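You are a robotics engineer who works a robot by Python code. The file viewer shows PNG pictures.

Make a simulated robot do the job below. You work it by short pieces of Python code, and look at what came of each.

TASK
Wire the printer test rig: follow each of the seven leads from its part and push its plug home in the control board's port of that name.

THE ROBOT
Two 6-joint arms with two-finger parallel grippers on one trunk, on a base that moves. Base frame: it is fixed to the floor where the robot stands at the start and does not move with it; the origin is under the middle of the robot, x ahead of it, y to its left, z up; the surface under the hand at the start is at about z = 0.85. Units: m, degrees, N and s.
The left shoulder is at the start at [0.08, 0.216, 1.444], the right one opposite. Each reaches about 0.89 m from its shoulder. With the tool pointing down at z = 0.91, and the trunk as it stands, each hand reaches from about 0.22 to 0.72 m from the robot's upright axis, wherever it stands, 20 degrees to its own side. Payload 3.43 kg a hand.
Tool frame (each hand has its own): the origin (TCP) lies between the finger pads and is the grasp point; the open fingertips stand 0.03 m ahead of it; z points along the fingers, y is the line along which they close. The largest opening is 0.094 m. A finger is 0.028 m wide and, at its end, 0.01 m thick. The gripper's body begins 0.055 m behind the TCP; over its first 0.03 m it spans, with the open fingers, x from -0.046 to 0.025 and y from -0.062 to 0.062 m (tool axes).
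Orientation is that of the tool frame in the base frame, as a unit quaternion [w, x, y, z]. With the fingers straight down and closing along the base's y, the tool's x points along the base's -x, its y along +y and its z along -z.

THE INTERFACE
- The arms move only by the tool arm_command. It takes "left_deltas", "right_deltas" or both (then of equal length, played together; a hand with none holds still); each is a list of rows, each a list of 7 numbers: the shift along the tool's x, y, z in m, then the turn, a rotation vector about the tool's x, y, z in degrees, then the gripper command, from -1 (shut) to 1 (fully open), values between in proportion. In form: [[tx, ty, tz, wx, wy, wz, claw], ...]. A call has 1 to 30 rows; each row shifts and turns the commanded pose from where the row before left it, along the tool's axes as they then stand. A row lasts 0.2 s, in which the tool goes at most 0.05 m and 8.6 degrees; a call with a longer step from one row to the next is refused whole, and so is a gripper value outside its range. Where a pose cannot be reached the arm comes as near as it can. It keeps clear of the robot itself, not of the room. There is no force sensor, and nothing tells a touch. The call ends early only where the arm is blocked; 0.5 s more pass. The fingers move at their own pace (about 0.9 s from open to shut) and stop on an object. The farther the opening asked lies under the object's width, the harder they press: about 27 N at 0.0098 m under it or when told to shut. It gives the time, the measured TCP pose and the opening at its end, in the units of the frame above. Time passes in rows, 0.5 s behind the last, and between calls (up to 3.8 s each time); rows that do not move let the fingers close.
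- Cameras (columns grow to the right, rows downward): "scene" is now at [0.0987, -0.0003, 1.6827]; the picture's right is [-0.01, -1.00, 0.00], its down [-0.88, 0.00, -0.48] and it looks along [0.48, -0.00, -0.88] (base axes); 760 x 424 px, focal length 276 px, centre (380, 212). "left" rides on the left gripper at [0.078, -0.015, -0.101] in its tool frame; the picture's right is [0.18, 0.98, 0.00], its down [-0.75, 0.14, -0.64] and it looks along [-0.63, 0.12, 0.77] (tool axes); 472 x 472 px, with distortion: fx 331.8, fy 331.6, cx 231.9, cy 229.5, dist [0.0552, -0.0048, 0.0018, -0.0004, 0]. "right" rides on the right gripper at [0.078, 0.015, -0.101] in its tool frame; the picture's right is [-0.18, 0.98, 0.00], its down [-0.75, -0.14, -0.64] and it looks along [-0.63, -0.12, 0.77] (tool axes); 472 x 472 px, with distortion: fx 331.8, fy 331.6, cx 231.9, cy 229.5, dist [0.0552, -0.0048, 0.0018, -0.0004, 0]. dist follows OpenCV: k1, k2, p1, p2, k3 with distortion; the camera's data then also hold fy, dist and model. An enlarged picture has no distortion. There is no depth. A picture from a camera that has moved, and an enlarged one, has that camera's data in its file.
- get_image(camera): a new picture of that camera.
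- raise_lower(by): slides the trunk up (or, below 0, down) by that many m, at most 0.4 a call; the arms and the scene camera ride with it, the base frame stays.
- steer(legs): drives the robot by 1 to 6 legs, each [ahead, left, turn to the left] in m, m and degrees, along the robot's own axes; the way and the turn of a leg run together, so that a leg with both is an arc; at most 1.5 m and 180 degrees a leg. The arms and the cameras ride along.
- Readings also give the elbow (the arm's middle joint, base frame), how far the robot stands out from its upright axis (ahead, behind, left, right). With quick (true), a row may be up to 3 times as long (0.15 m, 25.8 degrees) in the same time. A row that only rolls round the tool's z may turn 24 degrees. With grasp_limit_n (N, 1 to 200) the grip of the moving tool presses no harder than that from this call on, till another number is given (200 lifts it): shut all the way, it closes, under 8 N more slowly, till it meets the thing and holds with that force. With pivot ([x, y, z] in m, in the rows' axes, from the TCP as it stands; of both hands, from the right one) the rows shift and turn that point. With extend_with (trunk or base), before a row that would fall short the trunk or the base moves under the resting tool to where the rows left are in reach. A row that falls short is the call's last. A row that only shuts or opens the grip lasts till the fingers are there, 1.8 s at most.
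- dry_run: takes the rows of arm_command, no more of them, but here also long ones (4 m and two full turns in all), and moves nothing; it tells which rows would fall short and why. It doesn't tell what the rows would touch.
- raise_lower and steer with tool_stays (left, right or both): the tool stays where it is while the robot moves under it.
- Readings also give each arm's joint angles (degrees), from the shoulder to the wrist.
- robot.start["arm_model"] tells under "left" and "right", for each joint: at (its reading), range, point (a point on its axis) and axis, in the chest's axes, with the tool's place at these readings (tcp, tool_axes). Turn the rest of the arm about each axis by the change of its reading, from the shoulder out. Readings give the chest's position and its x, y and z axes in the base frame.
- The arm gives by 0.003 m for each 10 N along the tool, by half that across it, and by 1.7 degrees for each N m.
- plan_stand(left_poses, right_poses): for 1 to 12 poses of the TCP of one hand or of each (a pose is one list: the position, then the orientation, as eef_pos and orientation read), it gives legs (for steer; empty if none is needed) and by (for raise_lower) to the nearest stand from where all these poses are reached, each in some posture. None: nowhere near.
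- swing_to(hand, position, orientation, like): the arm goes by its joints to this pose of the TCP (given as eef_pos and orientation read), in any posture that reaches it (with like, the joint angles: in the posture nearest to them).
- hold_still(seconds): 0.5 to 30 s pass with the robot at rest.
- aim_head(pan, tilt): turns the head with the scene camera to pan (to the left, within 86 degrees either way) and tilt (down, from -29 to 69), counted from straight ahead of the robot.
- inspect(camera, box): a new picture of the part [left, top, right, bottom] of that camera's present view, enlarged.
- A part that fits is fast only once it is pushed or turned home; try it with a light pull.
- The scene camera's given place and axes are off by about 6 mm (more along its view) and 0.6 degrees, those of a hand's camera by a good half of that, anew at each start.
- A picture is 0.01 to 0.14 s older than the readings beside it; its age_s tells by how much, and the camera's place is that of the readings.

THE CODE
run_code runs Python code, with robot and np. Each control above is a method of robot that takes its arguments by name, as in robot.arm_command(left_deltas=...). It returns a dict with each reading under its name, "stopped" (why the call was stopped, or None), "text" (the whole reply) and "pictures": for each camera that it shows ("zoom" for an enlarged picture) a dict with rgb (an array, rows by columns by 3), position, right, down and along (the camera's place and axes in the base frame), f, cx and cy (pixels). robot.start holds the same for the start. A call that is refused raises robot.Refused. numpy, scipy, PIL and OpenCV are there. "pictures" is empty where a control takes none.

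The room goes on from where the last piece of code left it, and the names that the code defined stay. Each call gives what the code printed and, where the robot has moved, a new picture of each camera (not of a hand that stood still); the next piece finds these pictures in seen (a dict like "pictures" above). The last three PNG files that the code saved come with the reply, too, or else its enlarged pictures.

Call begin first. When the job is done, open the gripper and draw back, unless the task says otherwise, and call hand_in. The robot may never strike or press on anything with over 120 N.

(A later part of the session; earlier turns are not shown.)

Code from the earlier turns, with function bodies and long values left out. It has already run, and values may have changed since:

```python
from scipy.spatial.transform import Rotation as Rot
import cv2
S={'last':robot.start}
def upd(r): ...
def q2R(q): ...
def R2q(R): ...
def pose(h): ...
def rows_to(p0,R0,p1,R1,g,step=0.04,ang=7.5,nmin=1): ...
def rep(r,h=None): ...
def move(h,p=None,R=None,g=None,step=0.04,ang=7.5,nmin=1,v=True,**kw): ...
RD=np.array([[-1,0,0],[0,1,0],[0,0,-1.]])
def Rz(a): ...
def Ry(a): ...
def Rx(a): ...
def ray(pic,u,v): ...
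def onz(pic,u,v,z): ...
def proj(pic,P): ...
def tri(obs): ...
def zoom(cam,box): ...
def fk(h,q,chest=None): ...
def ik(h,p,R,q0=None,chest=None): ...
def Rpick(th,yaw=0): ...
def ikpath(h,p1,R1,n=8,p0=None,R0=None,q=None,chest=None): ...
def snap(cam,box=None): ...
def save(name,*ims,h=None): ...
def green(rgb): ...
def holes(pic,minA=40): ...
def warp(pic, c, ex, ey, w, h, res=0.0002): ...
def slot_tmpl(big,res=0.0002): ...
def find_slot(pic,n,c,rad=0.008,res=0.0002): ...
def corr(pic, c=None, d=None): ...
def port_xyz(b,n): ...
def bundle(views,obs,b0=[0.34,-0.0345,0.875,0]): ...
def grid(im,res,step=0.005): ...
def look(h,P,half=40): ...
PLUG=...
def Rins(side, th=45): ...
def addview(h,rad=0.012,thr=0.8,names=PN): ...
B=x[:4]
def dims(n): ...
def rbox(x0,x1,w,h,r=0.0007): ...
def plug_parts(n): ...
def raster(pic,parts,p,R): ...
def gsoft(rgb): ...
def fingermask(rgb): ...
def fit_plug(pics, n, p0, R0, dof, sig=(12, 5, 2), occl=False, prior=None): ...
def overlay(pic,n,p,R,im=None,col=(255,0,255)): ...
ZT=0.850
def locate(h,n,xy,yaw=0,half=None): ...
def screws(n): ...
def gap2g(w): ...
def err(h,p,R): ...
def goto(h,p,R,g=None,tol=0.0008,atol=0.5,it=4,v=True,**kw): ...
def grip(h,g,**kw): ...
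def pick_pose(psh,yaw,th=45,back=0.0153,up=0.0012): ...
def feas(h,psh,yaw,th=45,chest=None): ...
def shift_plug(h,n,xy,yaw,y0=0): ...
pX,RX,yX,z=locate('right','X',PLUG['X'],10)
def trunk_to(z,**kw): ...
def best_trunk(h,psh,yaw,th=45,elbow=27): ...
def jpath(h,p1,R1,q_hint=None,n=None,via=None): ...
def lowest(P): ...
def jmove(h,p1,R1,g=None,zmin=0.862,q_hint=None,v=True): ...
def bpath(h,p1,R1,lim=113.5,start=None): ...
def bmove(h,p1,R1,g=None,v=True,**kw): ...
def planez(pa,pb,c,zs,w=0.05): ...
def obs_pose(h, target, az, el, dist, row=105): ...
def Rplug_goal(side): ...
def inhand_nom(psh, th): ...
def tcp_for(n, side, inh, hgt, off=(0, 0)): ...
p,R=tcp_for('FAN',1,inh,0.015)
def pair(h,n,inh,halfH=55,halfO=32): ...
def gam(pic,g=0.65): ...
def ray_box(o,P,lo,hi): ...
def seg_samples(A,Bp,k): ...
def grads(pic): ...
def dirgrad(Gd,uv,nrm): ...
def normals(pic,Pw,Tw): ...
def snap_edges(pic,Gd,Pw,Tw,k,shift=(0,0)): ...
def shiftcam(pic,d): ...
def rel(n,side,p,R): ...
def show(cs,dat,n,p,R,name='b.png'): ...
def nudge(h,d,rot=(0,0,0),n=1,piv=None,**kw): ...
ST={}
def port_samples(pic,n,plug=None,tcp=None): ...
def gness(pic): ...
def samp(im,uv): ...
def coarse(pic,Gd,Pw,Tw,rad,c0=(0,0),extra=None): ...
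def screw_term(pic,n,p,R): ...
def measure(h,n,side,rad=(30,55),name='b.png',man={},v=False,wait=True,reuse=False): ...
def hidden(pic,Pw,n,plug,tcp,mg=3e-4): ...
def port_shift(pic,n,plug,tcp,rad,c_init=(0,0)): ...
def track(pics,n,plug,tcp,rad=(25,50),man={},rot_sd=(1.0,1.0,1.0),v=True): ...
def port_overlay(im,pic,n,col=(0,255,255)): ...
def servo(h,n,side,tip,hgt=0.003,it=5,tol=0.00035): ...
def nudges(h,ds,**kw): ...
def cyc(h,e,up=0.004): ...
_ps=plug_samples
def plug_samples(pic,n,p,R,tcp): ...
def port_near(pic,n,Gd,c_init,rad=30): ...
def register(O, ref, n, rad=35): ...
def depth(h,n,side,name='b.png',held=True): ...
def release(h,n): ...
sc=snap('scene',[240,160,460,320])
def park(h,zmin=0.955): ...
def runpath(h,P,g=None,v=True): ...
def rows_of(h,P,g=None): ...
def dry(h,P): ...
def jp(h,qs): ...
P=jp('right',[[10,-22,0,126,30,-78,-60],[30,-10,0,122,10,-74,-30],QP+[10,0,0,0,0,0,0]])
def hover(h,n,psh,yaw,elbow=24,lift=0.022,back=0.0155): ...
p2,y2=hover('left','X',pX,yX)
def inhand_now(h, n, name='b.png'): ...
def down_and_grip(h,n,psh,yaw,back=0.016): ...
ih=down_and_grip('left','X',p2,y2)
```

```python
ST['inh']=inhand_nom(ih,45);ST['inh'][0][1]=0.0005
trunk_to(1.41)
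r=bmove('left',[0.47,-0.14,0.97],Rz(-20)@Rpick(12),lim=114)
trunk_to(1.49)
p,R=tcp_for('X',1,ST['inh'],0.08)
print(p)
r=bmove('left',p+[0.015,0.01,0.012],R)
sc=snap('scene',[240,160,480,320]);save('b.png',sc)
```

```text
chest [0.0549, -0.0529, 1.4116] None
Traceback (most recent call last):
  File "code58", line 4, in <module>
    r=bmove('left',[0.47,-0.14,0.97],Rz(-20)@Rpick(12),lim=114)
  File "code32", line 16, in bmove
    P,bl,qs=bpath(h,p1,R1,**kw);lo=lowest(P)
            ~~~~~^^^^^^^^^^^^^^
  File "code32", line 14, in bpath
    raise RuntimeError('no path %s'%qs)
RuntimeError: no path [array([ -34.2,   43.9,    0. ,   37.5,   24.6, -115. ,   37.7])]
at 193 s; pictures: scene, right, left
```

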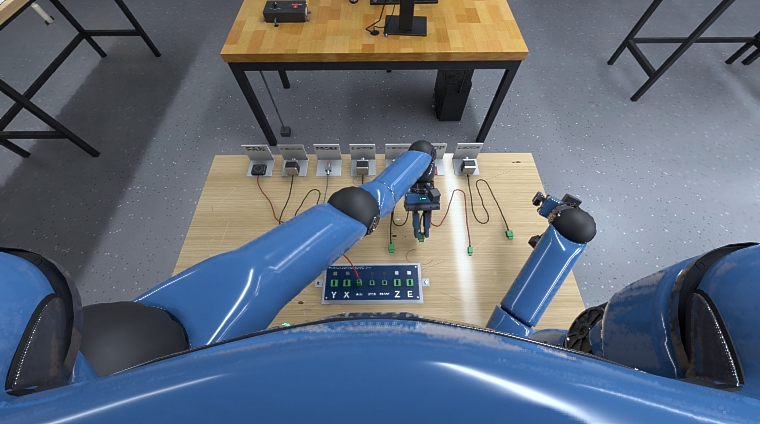

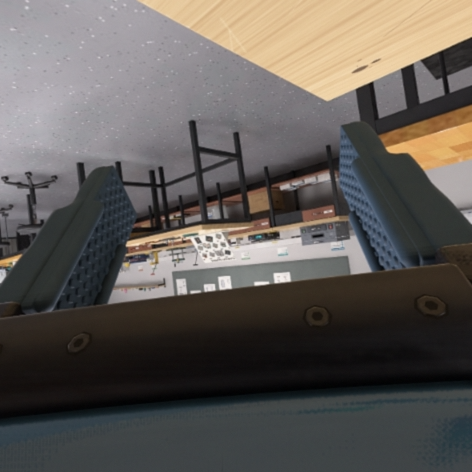

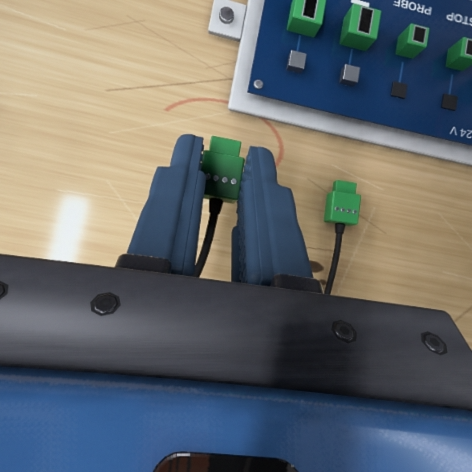

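```python
trunk_to(1.49)
p,R=tcp_for('X',1,ST['inh'],0.08);p=p+[0.015,0.01,0.012]
qe,e=ik('left',p,R,[0,-20,0,110,44,-90,-90]);print(qe,e)
qm,e=ik('left',np.array([0.47,-0.08,1.0]),Rz(-30)@Rpick(-5));print(qm,e)
P=jp('left',[qm,qe]);print(lowest(P).round(3),[a[0].round(2).tolist() for a in P]);print(len(rows_of('left',P)),dry('left',P))
```

```text
chest [0.0557, -0.0514, 1.4901] None
[  14.9  -20.     0.   118.9   45.6 -106.7  -94.1] 0.0
[ -36.4    7.5    0.   101.5   -0.6 -104.     6.3] 0.0
[0.985 0.972 0.96  0.95  0.942 0.935 0.93  0.928 0.926 0.927 0.93  0.934
 0.941 0.949 0.958 0.969 0.962 0.957 0.951 0.947 0.943 0.94  0.938 0.937
 0.937 0.938 0.94  0.942 0.947 0.952 0.958 0.965 0.974] [[0.49, -0.17, 1.02], [0.49, -0.17, 1.0], [0.5, -0.17, 0.99], [0.5, -0.17, 0.98], [0.5, -0.16, 0.98], [0.5, -0.16, 0.97], [0.5, -0.16, 0.97], [0.5, -0.15, 0.96], [0.5, -0.14, 0.96], [0.5, -0.14, 0.96], [0.5, -0.13, 0.96], [0.49, -0.12, 0.97], [0.49, -0.11, 0.97], [0.48, -0.1, 0.98], [0.48, -0.09, 0.99], [0.47, -0.08, 1.0], [0.47, -0.06, 0.99], [0.46, -0.05, 0.99], [0.46, -0.03, 0.99], [0.45, -0.02, 0.98], [0.45, -0.01, 0.98], [0.44, 0.01, 0.98], [0.43, 0.02, 0.98], [0.43, 0.03, 0.98], [0.42, 0.04, 0.98], [0.41, 0.05, 0.98], [0.4, 0.05, 0.98], [0.39, 0.06, 0.98], [0.39, 0.06, 0.99], [0.38, 0.07, 0.99], [0.37, 0.07, 0.99], [0.36, 0.08, 1.0], [0.36, 0.08, 1.0]]
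32 every row is in reach
at 195 s; pictures: scene, right, left
```

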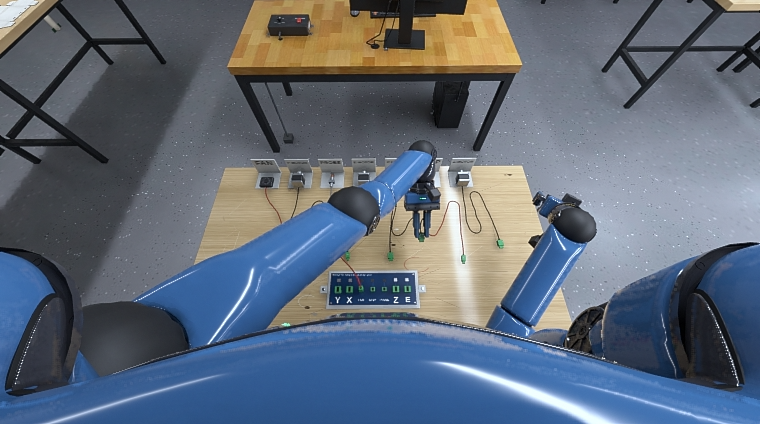

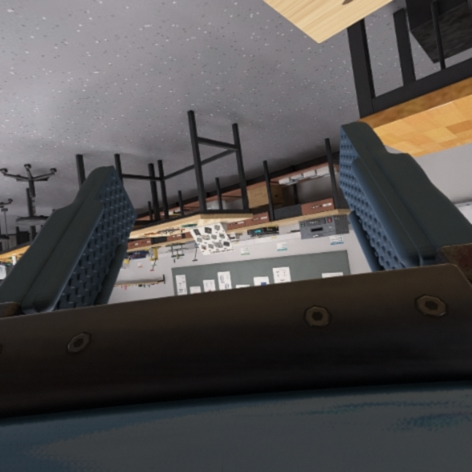

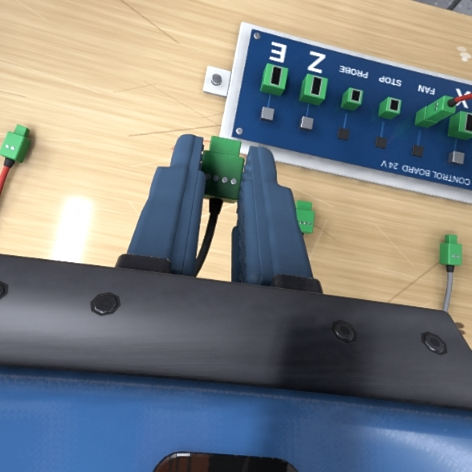

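```python
r=runpath('left',jp('left',[qm]))
r=bmove('left',p,R)
sc=snap('scene',[230,160,470,320]);save('b.png',sc)
```

```text
left [ 0.4707 -0.0774  1.0017] [ 0.041  0.262  0.964 -0.011] gap 0.0182 j [-36.0, 7.6, 0.0, 101.9, -0.6, -104.7, 5.6]
t 198.2 stopped None
bulge 0 low 0.967 [  14.9  -20.     0.   119.    45.6 -106.8  -94. ]
left [0.3542 0.0782 1.0029] [ 0.272  0.651  0.656 -0.268] gap 0.0181 j [14.9, -20.7, 0.0, 119.3, 45.3, -106.2, -94.3]
t 201.7 stopped None
at 202 s; pictures: scene, left, b.png
```

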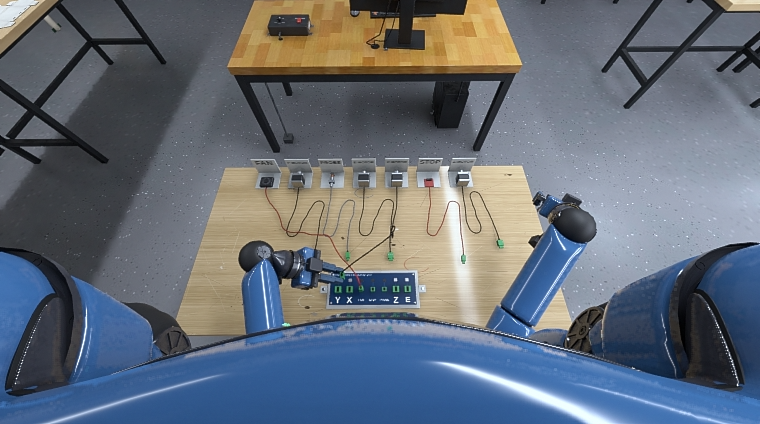

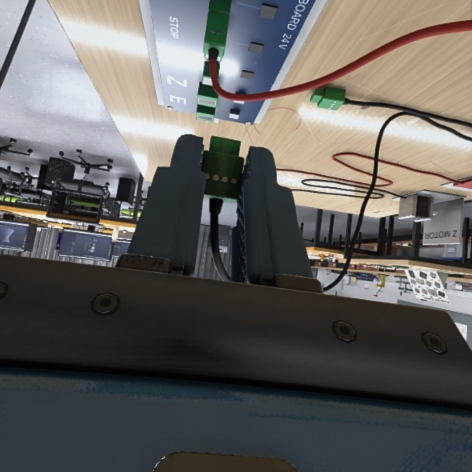

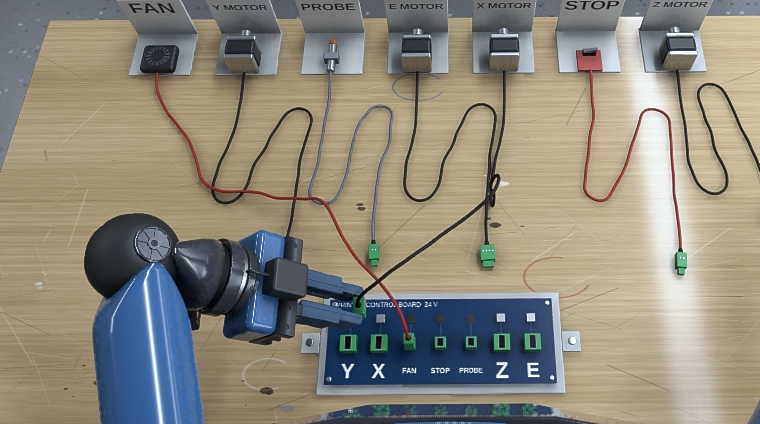

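```python
QV=np.array([10,-22,0,126,30,-78,-60.])
def mirror(h,q):
    return np.array(q,float)
T=port_xyz(B,'X')+[0,0,0.012]
p,R=obs_pose('right',T,-120,28,0.265);print(p,ik('right',p,R,QV))
runpath('right',jp('right',[[30,-10,0,122,10,-74,-30],QV]))
P,bl,qs=bpath('right',p,R);print(dry('right',P),lowest(P).min())
runpath('right',P)
p,R=tcp_for('X',1,ST['inh'],0.05);r=move('left',p,R,step=0.015)
p,R=tcp_for('X',1,ST['inh'],0.012);r=goto('left',p,R,step=0.01,it=0)
tip,a=measure('left','X',1,v=True)
```

```text
[ 0.29475485 -0.05838042  0.99146558] (array([-39.1, -36.8,   0. , 127. ,  22.5, -52.5, -31.4]), 0.0)
right [ 0.4449 -0.2191  1.0253] [ 0.328 -0.402  0.85   0.088] gap 0.0938 j [10.0, -22.1, 0.0, 126.4, 30.2, -78.4, -60.0]
t 205.2 stopped None
every row is in reach 0.9590174820679557
right [ 0.2977 -0.059   0.9914] [ 0.302 -0.481  0.797  0.207] gap 0.0938 j [-37.9, -36.3, 0.0, 126.9, 23.3, -53.5, -32.1]
t 207.6 stopped None
left [0.3461 0.0663 0.963 ] [ 0.27   0.651  0.656 -0.268] gap 0.0181 j [12.8, -22.4, 0.0, 113.3, 44.2, -99.2, -98.2]
t 208.6 stopped None
left at [0.342  0.0701 0.9262] err [ 1.5 -1.6 -1.6] [-0.21 -0.08  0.17] gap 0.0181 
cam 0 port shift [ 7.9 -6.4] 0.86 plug shift [  8. -13.] 0.8
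cam 1 port shift [-1.3 16.5] 0.82 plug shift [ 1. 12.] 0.79
tip rel port mm [-1.11  2.2  14.29] rot deg [ 0.81 -0.7  -0.01]
   inliers [0.86 0.82 0.76 0.6 ] OK tcp [0.3424 0.0701 0.9274] inhand [ 2.8  0.5 38.6] 44.0
at 211 s; pictures: scene, right, left, b.png
```

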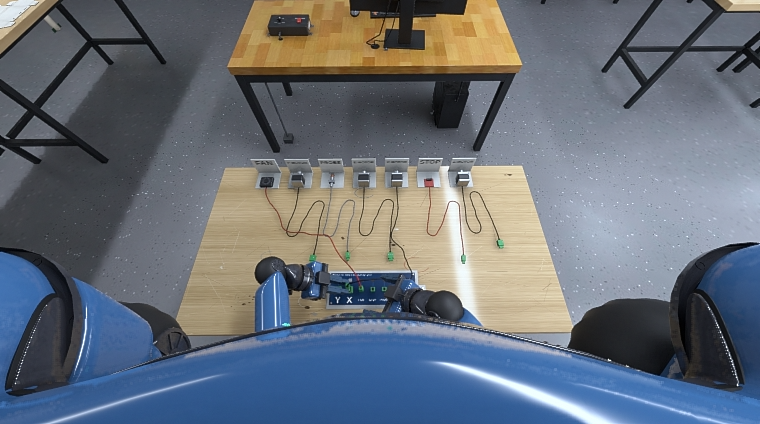

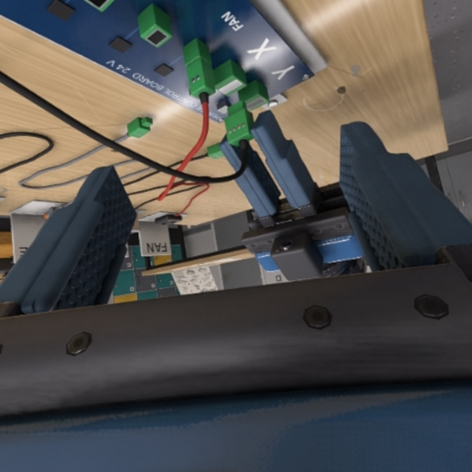

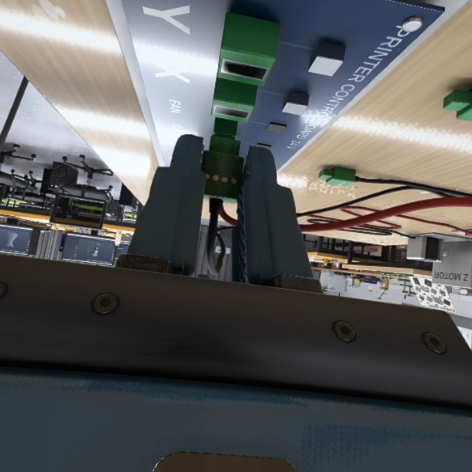

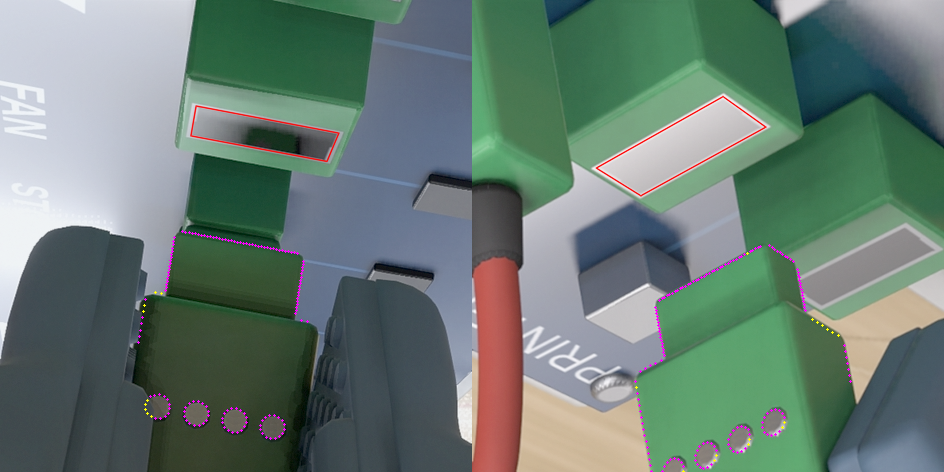

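```python
_measure=measure
def measure(h,n,side,**kw):
    tip,a=_measure(h,n,side,**kw)
    H,O,pp,tcp=ST['raw']
    if ST['ok']:
        d,sc=port_shift(O,n,pp,tcp,30);ST['Oref']=shiftcam(O,d)
    return tip,a
def align(h,n,side,tip,a,it=7):
    for i in range(it):
        assert ST['ok'],'bad fit'
        if tip[2]<0.0036 and abs(tip[:2]).max()<0.0007: return tip
        hg=0.006 if (tip[2]>0.009 or abs(tip[:2]).max()>0.002) else 0.0025
        e=np.array([0,0,hg])-tip*[0.85,0.85,1]
        if abs(e[2])<0.002: cyc(h,e,up=0.003)
        else: nudge(h,e,n=3)
        tip,a=measure(h,n,side)
    raise RuntimeError('not aligned')
def start_in(h,n,side,tip):
    nudge(h,np.array([0,0,-0.0035])-tip*[0.6,0.6,1],n=3)
    return depth(h,n,side,'a.png')
tip=align('left','X',1,tip,a)
zz=start_in('left','X',1,tip)
```

```text
tip rel port mm [1.78 0.49 4.49] rot deg [ 0.76 -0.61 -1.01]
   inliers [0.72 0.89 0.72 0.58] OK tcp [0.3465 0.0686 0.916 ] inhand [ 1.5 -0.7 37.7] 44.2
tip rel port mm [-0.9  -0.45  3.26] rot deg [ 0.58 -0.63  0.12]
   inliers [0.84 0.87 0.71 0.7 ] OK tcp [0.3443 0.0679 0.915 ] inhand [ 1.4 -1.2 38. ] 44.4
tip rel port mm [-1.86  0.4   2.78] rot deg [ 0.41 -0.46  0.34]
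   inliers [0.8  0.98 0.88 0.67] OK tcp [0.3417 0.0681 0.9136] inhand [ 1.3  0.5 36.8] 44.5
tip rel port mm [ 0.69 -0.67  3.35] rot deg [-0.18 -0.38  0.03]
   inliers [0.85 0.88 0.79 0.7 ] OK tcp [0.3447 0.0674 0.9147] inhand [ 1.5  0.  37.4] 45.1
X: shoulder above port 5.4 mm, score 0.85 shift [0. 0.] port [-0.7 15. ] 0.92 tcp [0.3441 0.0685 0.9089] gap 0.0181
at 218 s; pictures: scene, left, b.png, a.png
```

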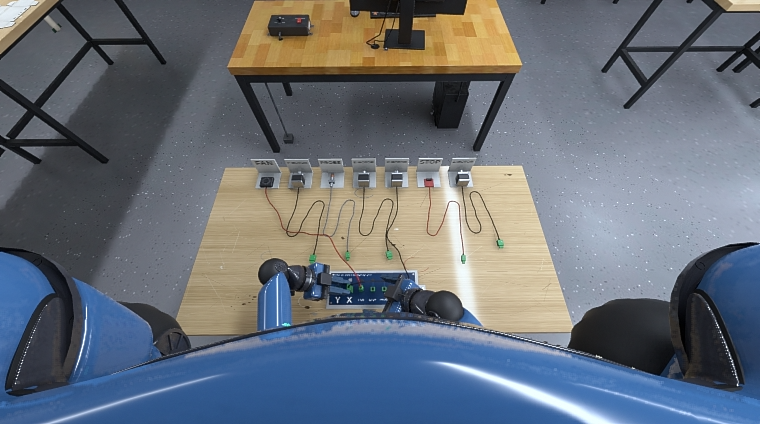

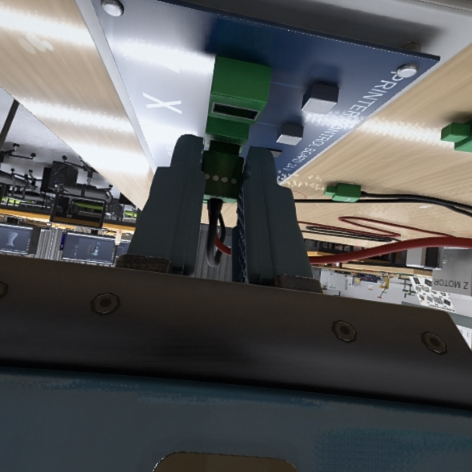

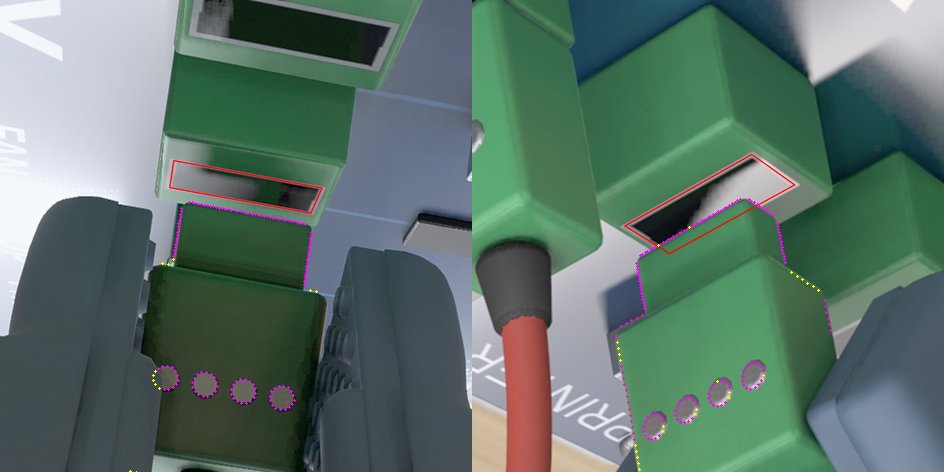

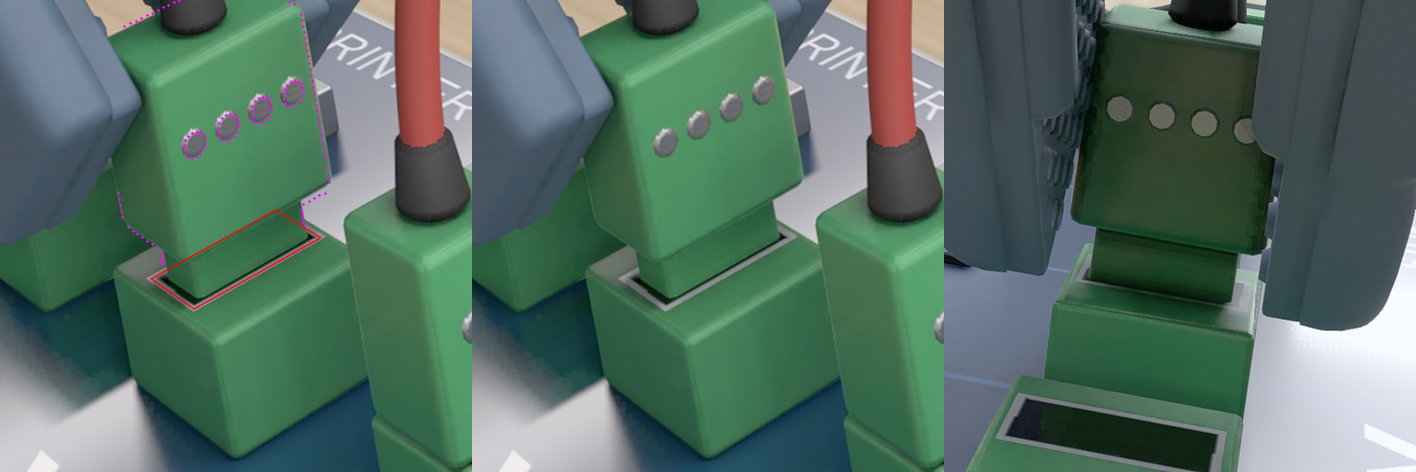

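```python
def push_home(h,n,side,zz):
    assert zz<0.007
    cmd=0;z0=zz
    for i in range(5):
        d=min(0.004,max(zz+0.0006,0.0012));nudge(h,[0,0,-d],n=3);cmd+=d
        zz=depth(h,n,side,'a.png')
        if zz<0.0001: break
        assert cmd-(z0-zz)<0.006,'stuck'
    assert zz<0.0001,'not home'
    over=cmd-(z0-zz);print('overdrive',round(over*1000,1))
    nudge(h,[0,0,-0.002],n=2);z1=depth(h,n,side,'a.png')
    nudge(h,[0,0,0.002+max(over,0)+0.0015],n=3);z2=depth(h,n,side,'b.png')
    nudge(h,[0,0,-0.0025],n=2)
    return z1,z2
print(push_home('left','X',1,zz))
```

```text
X: shoulder above port 2.6 mm, score 0.88 shift [0. 0.] port [11.3 18.8] 0.92 tcp [0.3441 0.0682 0.9054] gap 0.0181
X: shoulder above port -0.4 mm, score 0.89 shift [0. 0.] port [10.2 19. ] 0.75 tcp [0.3429 0.0677 0.904 ] gap 0.0181
overdrive 1.4
X: shoulder above port 0.2 mm, score 0.88 shift [1. 0.] port [10.1 19. ] 0.75 tcp [0.3429 0.0679 0.9038] gap 0.0181
X: shoulder above port -0.6 mm, score 0.89 shift [0. 0.] port [10.2 19.1] 0.76 tcp [0.343  0.0675 0.9041] gap 0.0181
(np.float64(0.00019999999999999987), np.float64(-0.0006000000000000001))
at 224 s; pictures: scene, left, a.png, b.png
```

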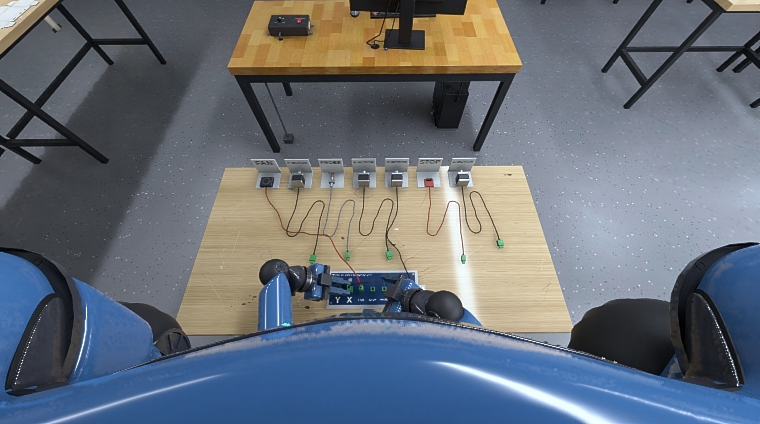

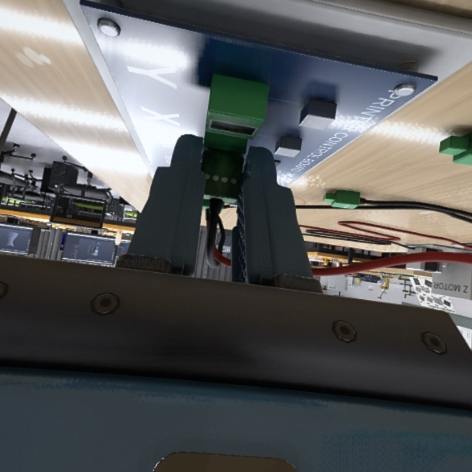

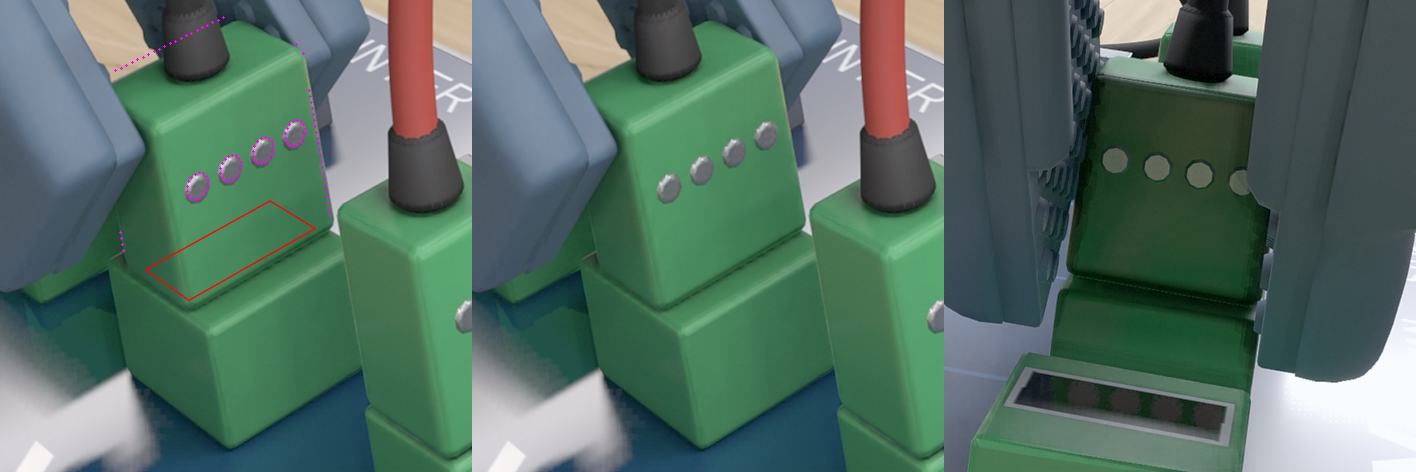

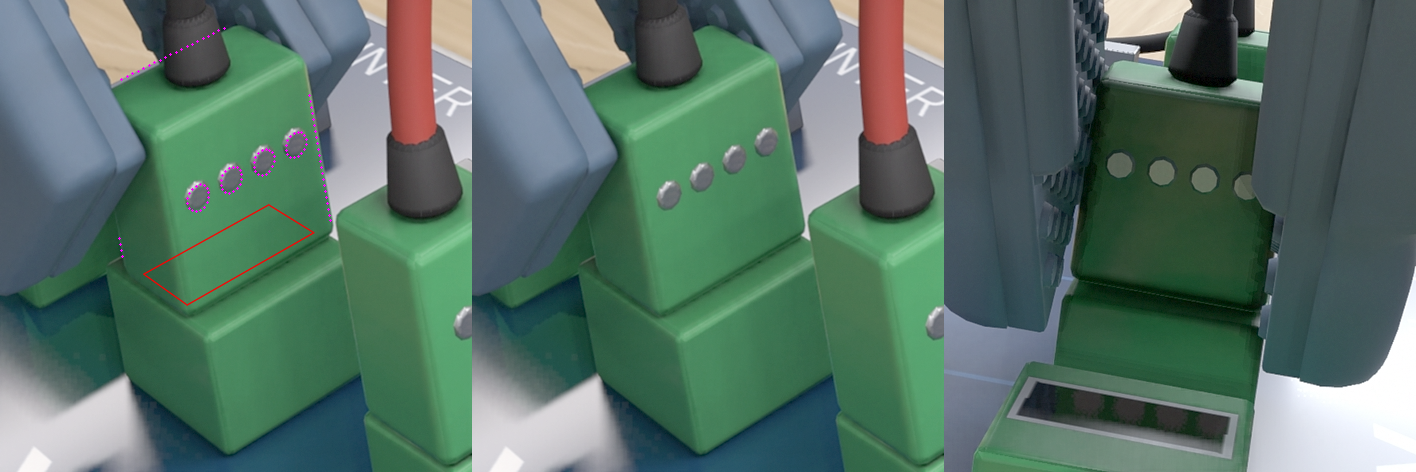

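```python
release('left','X')
zz=depth('left','X',1,'a.png',held=False)
cab=snap('right')
a_,b_,_=fk('right',QV);r=bmove('right',a_+[0,0,0.02],Rot.from_matrix(b_).as_matrix())
runpath('right',jp('right',[[30,-10,0,122,10,-74,-30]]))
sc=snap('scene',[270,190,470,320]);save('b.png',sc,cab)
```

```text
gap 0.0323 None
X: shoulder above port -0.2 mm, score 0.91 shift [-1.  0.] port [-4.5 -0.3] 0.75 tcp [0.3431 0.1222 0.9528] gap 0.0323
bulge 0 low 0.959 [ 10.  -21.4   0.  129.2  29.7 -81.3 -58.1]
right [ 0.4509 -0.2196  1.0423] [ 0.326 -0.403  0.85   0.091] gap 0.0938 j [10.1, -20.8, 0.0, 128.8, 30.0, -81.7, -58.2]
t 230.3 stopped None
right [ 0.5011 -0.4413  1.0518] [ 0.328 -0.003  0.94  -0.089] gap 0.0938 j [30.4, -10.8, 0.0, 122.4, 10.4, -73.2, -30.4]
t 232.9 stopped None
at 233 s; pictures: scene, right, left, a.png, b.png
```

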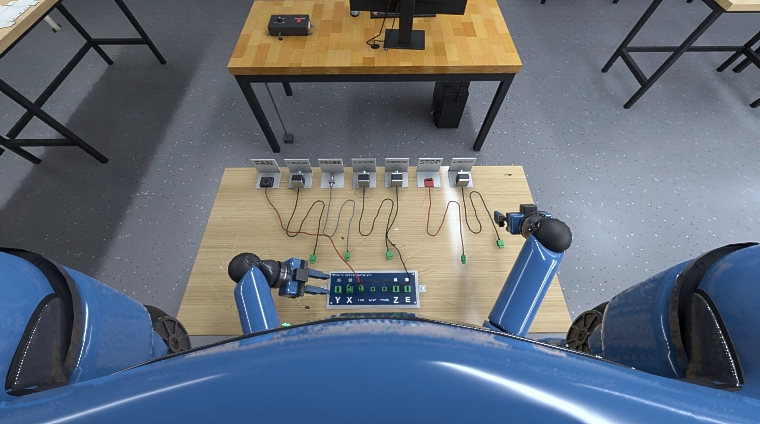

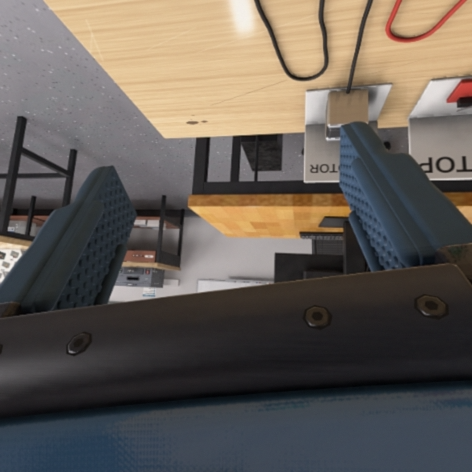

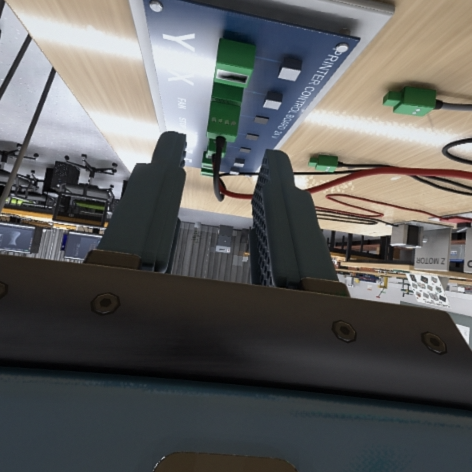

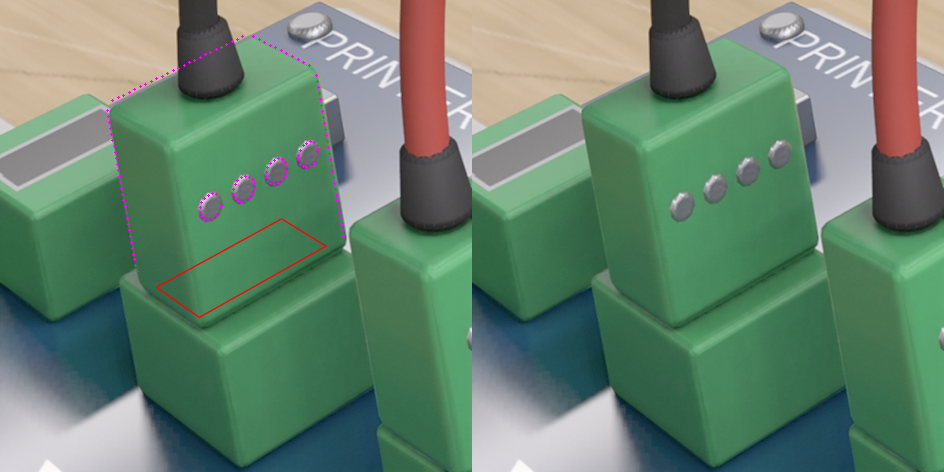

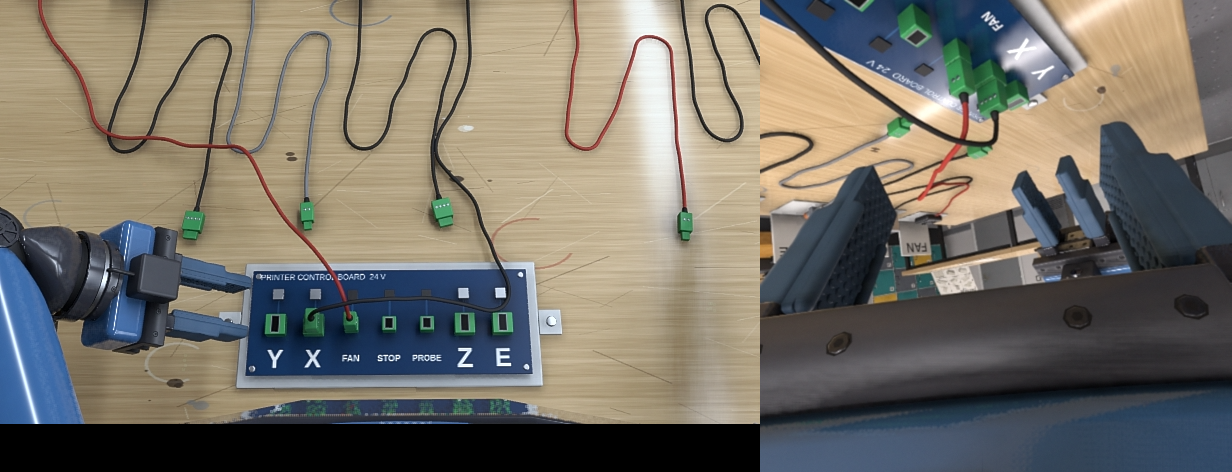

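```python
r=bmove('left',[0.40,0.19,1.02],Rz(-60)@Ry(-15)@RD)
r=bmove('right',[0.44,-0.22,0.98],RD,gap2g(0.04));upd(robot.hold_still(seconds=0.5));c1=corr(snap('right'))
r=bmove('right',[0.42,-0.135,0.975],RD);upd(robot.hold_still(seconds=0.5));c2=corr(snap('right'))
save('a.png',c1,c2)
```

```text
bulge 0 low 0.922 [  16.8  -15.     0.   127.6   15.4 -108.5  -71.3]
left [0.4013 0.1892 1.0201] [ 0.115  0.496  0.858 -0.065] gap 0.0323 j [16.6, -15.2, 0.0, 128.0, 15.6, -108.3, -71.1]
t 235.1 stopped None
bulge 0 low 0.95 [  -8.9   -6.7    0.   114.1    0.  -107.4    8.9]
right [ 0.4374 -0.2226  0.9808] [ 0.     0.001  1.    -0.002] gap 0.0404 j [-8.4, -7.0, 0.0, 114.6, -0.3, -107.6, 8.4]
t 237.7 stopped None
bulge 0 low 0.945 [ -24.9   -5.9    0.   112.4    0.  -106.5   24.9]
right [ 0.419  -0.1327  0.9739] [0.    0.002 1.    0.   ] gap 0.0404 j [-25.2, -5.9, 0.0, 112.2, 0.0, -106.3, 25.4]
t 239.9 stopped None
at 240 s; pictures: scene, right, left, a.png
```

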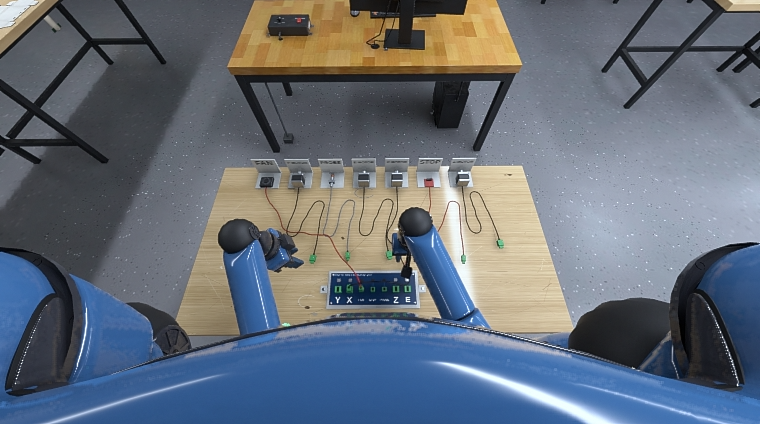

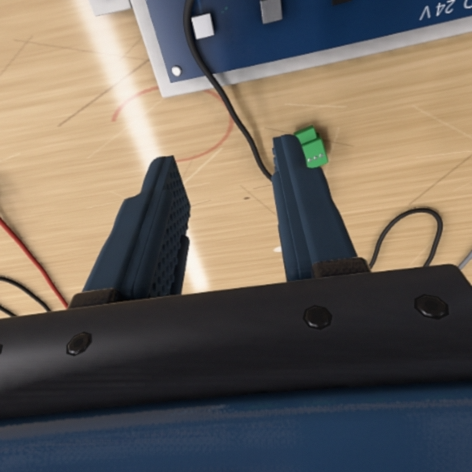

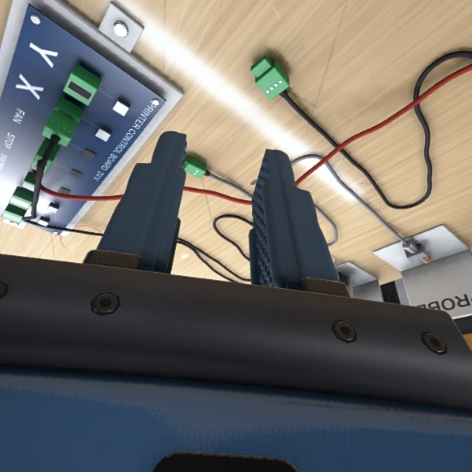

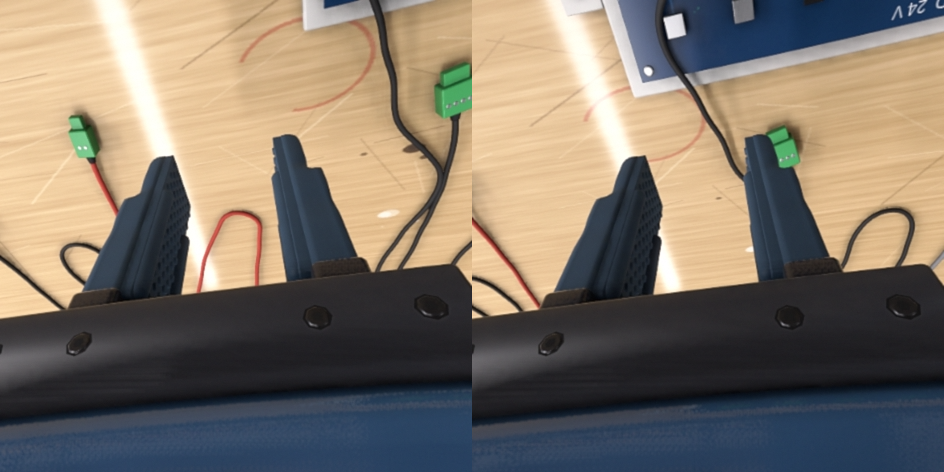

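```python
def dark(pic): return cv2.GaussianBlur(pic['rgb'].astype(np.float32).sum(2),(0,0),1.5)
d1,d2=dark(c1),dark(c2)
for v in [75,85,95,105,115,125,135,150,165]:
    u0=int(np.interp(v,[75,110,135,165],[208,232,248,264]));u=u0-8+np.argmin(d2[v,u0-8:u0+9])
    zs=np.arange(0.848,0.89,0.0005);P=np.array([onz(c2,u,v,z) for z in zs]);uv=proj(c1,P);s=samp(d1,uv[None])[0]
    print(v,u,P[s.argmin()].round(4),s.min().round())
```

```text
75 210 [ 0.3994 -0.1395  0.867 ] 0.0
85 217 [ 0.4052 -0.1367  0.868 ] 124.0
95 223 [ 0.4113 -0.1344  0.868 ] 122.0
105 229 [ 0.4182 -0.1321  0.8665] 138.0
115 234 [ 0.425  -0.1303  0.866 ] 142.0
125 240 [ 0.4321 -0.1277  0.866 ] 140.0
135 247 [ 0.4397 -0.1244  0.8655] 148.0
150 255 [ 0.453  -0.1209  0.862 ] 166.0
165 261 [ 0.4652 -0.1184  0.862 ] 163.0
at 240 s; pictures: none, as the robot has not moved
```

```python
Rg=Rz(19)@RD
r=goto('right',[0.422,-0.131,0.915],Rg,gap2g(0.02),it=1,v=False)
r=goto('right',[0.422,-0.131,0.888],Rg,step=0.01,it=1,v=False)
k1=snap('right')
r=grip('right',gap2g(0.001));k2=snap('right')
r=move('right',[0.425,-0.13,0.93],step=0.012)
k3=snap('right');save('a.png',k1,k2,k3)
```

```text
right at [ 0.4225 -0.1306  0.9174] err [-0.5 -0.4 -2.4] [ 0.06  0.36 -0.  ] gap 0.0204 
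right at [ 0.4233 -0.1281  0.8887] err [-1.3 -2.9 -0.7] [ 0.13 -0.09  0.11] gap 0.0204 
gap 0.003 None
right [ 0.4247 -0.1321  0.9314] [-0.001 -0.164  0.986 -0.002] gap 0.003 j [-25.3, -5.6, 0.0, 104.2, -0.1, -98.8, 6.3]
t 245.5 stopped None
at 245 s; pictures: scene, right, a.png
```

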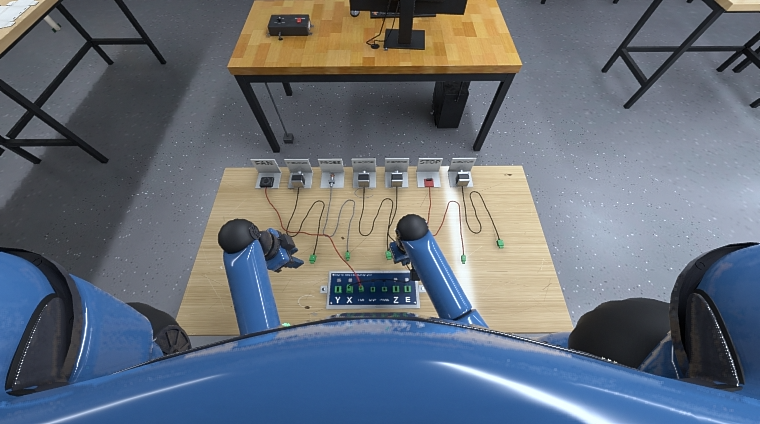

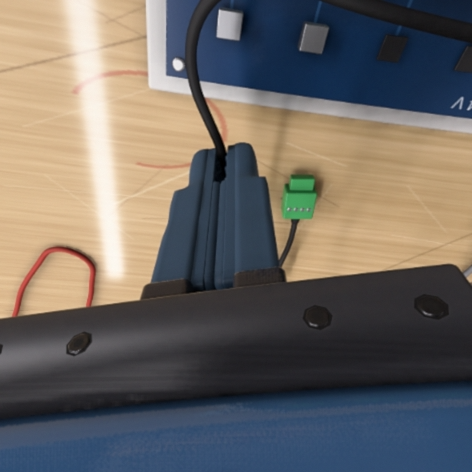

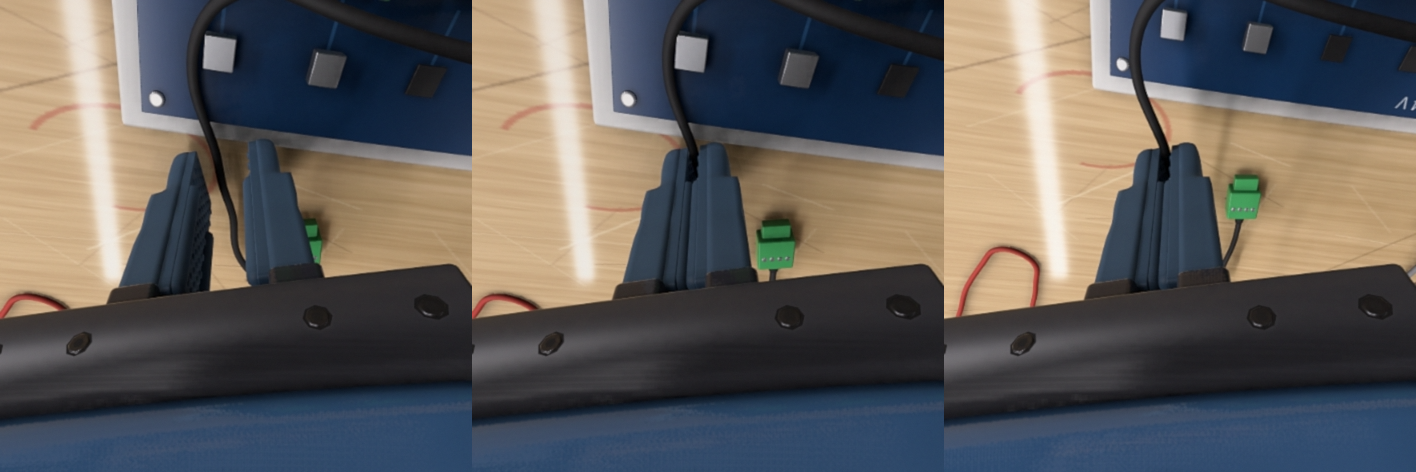

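```python
r=move('right',[0.49,-0.08,0.935],Rz(0)@RD,step=0.012,ang=4)
s1=snap('scene',[270,170,470,320])
r=move('right',[0.545,-0.035,0.915],Rz(-15)@RD,step=0.012,ang=4)
s2=snap('scene',[270,170,470,320]);k=snap('left');save('a.png',s1,s2)
```

```text
right [ 0.4913 -0.079   0.9328] [ 0.001 -0.001  1.     0.001] gap 0.003 j [-27.7, 7.2, 0.0, 90.2, 0.1, -97.3, 27.6]
t 247.3 stopped None
right [ 0.544  -0.0361  0.9165] [-0.003  0.128  0.992 -0.001] gap 0.003 j [-29.6, 19.0, 0.0, 71.1, 0.0, -90.5, 44.3]
t 248.9 stopped None
at 249 s; pictures: scene, right, a.png
```

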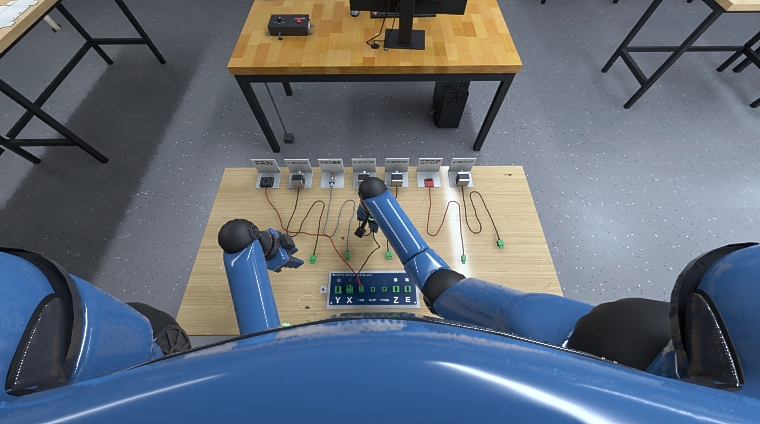

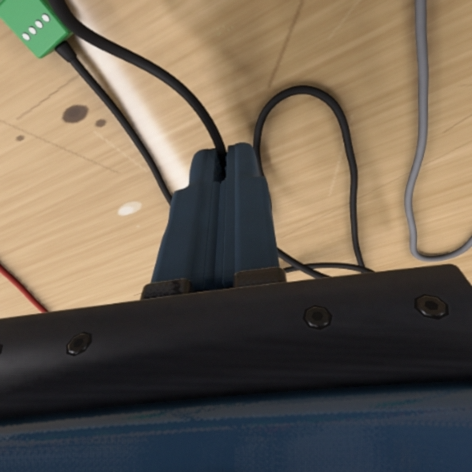

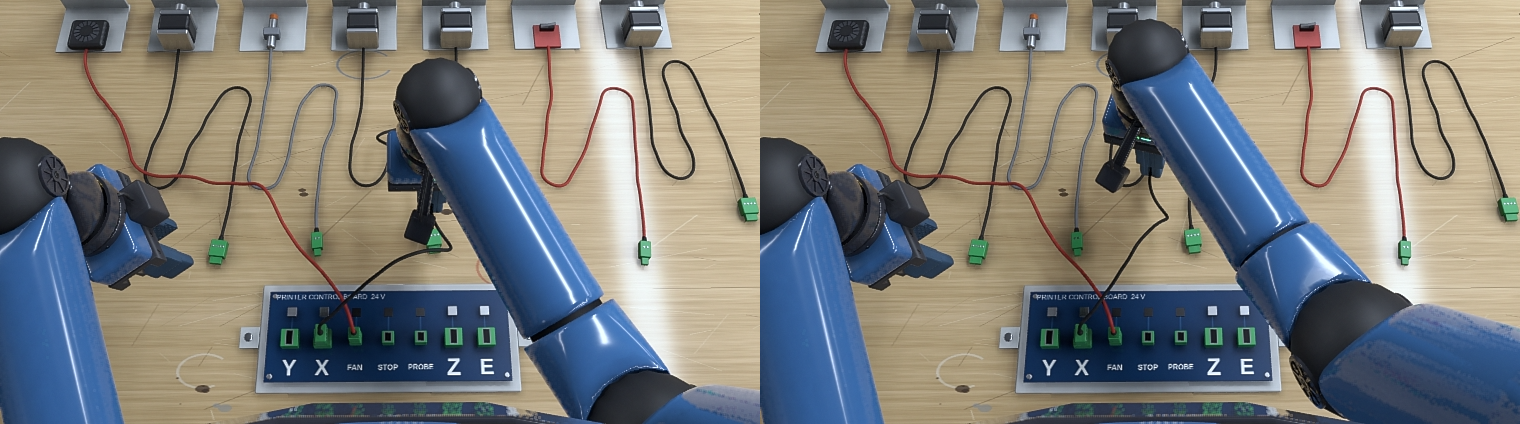

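```python
r=move('right',[0.56,-0.025,0.888],Rz(-10)@RD,step=0.008,ang=4)
r=grip('right',gap2g(0.016))
r=move('right',[0.56,-0.025,0.93],step=0.012)
r=bmove('right',[0.52,-0.12,1.02],RD)
r=bmove('right',[0.50,-0.36,1.03],Ry(-20)@RD)
s1=snap('scene',[250,155,470,320]);save('a.png',s1)
```

```text
right [ 0.5608 -0.0233  0.8882] [0.002 0.089 0.996 0.   ] gap 0.003 j [-30.0, 23.7, 0.0, 58.7, -0.1, -82.0, 40.1]
t 250.3 stopped None
gap 0.0165 None
right [ 0.5578 -0.0257  0.9281] [0.002 0.088 0.996 0.001] gap 0.0165 j [-29.8, 21.7, 0.0, 69.1, -0.1, -90.5, 39.9]
t 256.7 stopped None
bulge 0 low 0.898 [ -20.9   10.9    0.   101.2    0.  -112.1   20.9]
right [ 0.5213 -0.1196  1.0203] [-0.001  0.     1.     0.001] gap 0.0165 j [-20.9, 11.0, 0.0, 101.1, 0.1, -112.1, 21.1]
t 258.5 stopped None
bulge 0 low 0.99 [ 17.5  -5.    0.  119.5   5.9 -95.3 -15.9]
right [ 0.499  -0.3587  1.0306] [0.174 0.002 0.985 0.   ] gap 0.0165 j [17.3, -5.3, 0.0, 119.8, 5.9, -95.2, -15.6]
t 261.0 stopped None
at 261 s; pictures: scene, right, a.png
```

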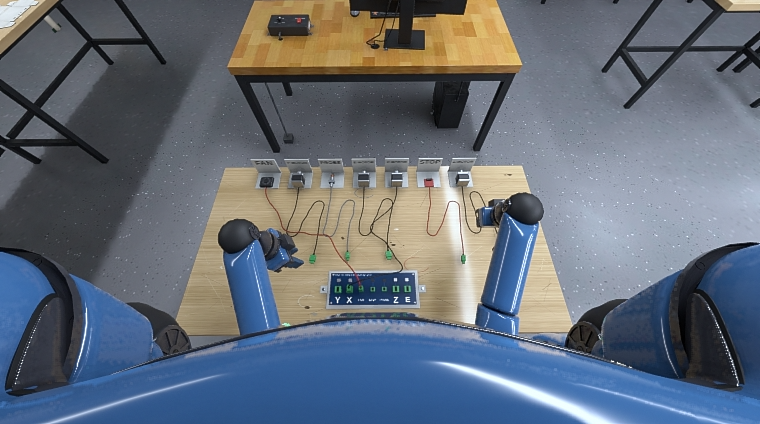

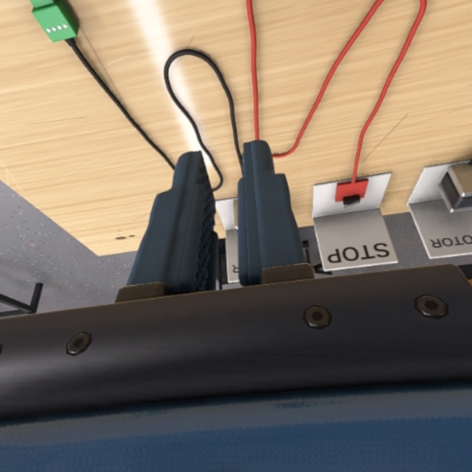

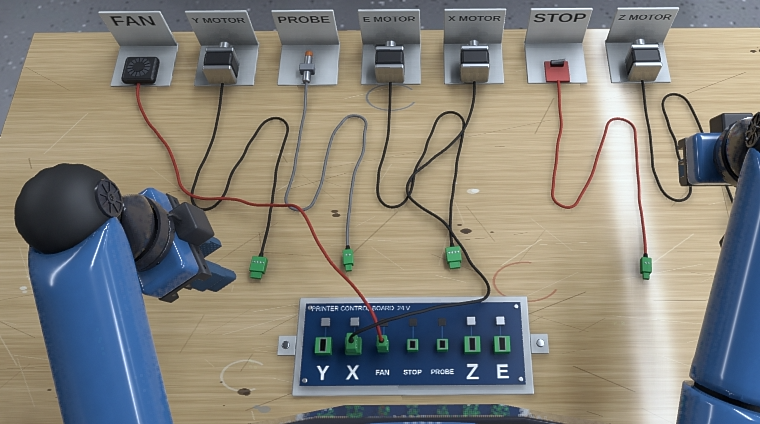

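```python
r=bmove('left',[0.44,0.175,0.95],RD,gap2g(0.042));upd(robot.hold_still(seconds=0.5))
pY,RY,yY,z=locate('left','Y',PLUG['Y'],-6);save('b.png',overlay(z,'Y',pY,RY))
print(best_trunk('left',pY,yY,elbow=24))
p2,y2=hover('left','Y',pY,yY,lift=0.016)
```

```text
bulge 0 low 0.92 [   2.1   -7.8    0.   109.8    0.  -102.    -2.1]
left [0.4388 0.1746 0.949 ] [-0.004 -0.002  1.     0.003] gap 0.0417 j [1.8, -7.9, 0.0, 110.0, -0.3, -102.5, -1.6]
t 264.1 stopped None
Y shoulder [0.4417 0.1729 0.856 ] yaw -7.0 cost 513.0
(np.float64(1.5080000000000002), array([  -1.4,   31.8,    0. ,   27.8,   -4.1, -104.4,   -4.9]))
trunk 1.5080000000000002 [  -1.4   31.8    0.    27.8   -4.1 -104.4   -4.9]
chest [0.0553, -0.0524, 1.5083] None
bulge 0.03 low 0.867 [  -1.3   27.8    0.    38.4   -4.3 -111.    -5.5]
left [0.468  0.1684 0.8965] [-0.383  0.061  0.921  0.024] gap 0.0417 j [-1.7, 27.8, 0.0, 38.3, -4.3, -111.0, -5.7]
t 267.9 stopped None
Y shoulder [0.4429 0.1733 0.856 ] yaw -6.7 cost 817.1
at 268 s; pictures: scene, right, left, b.png, a.png
```

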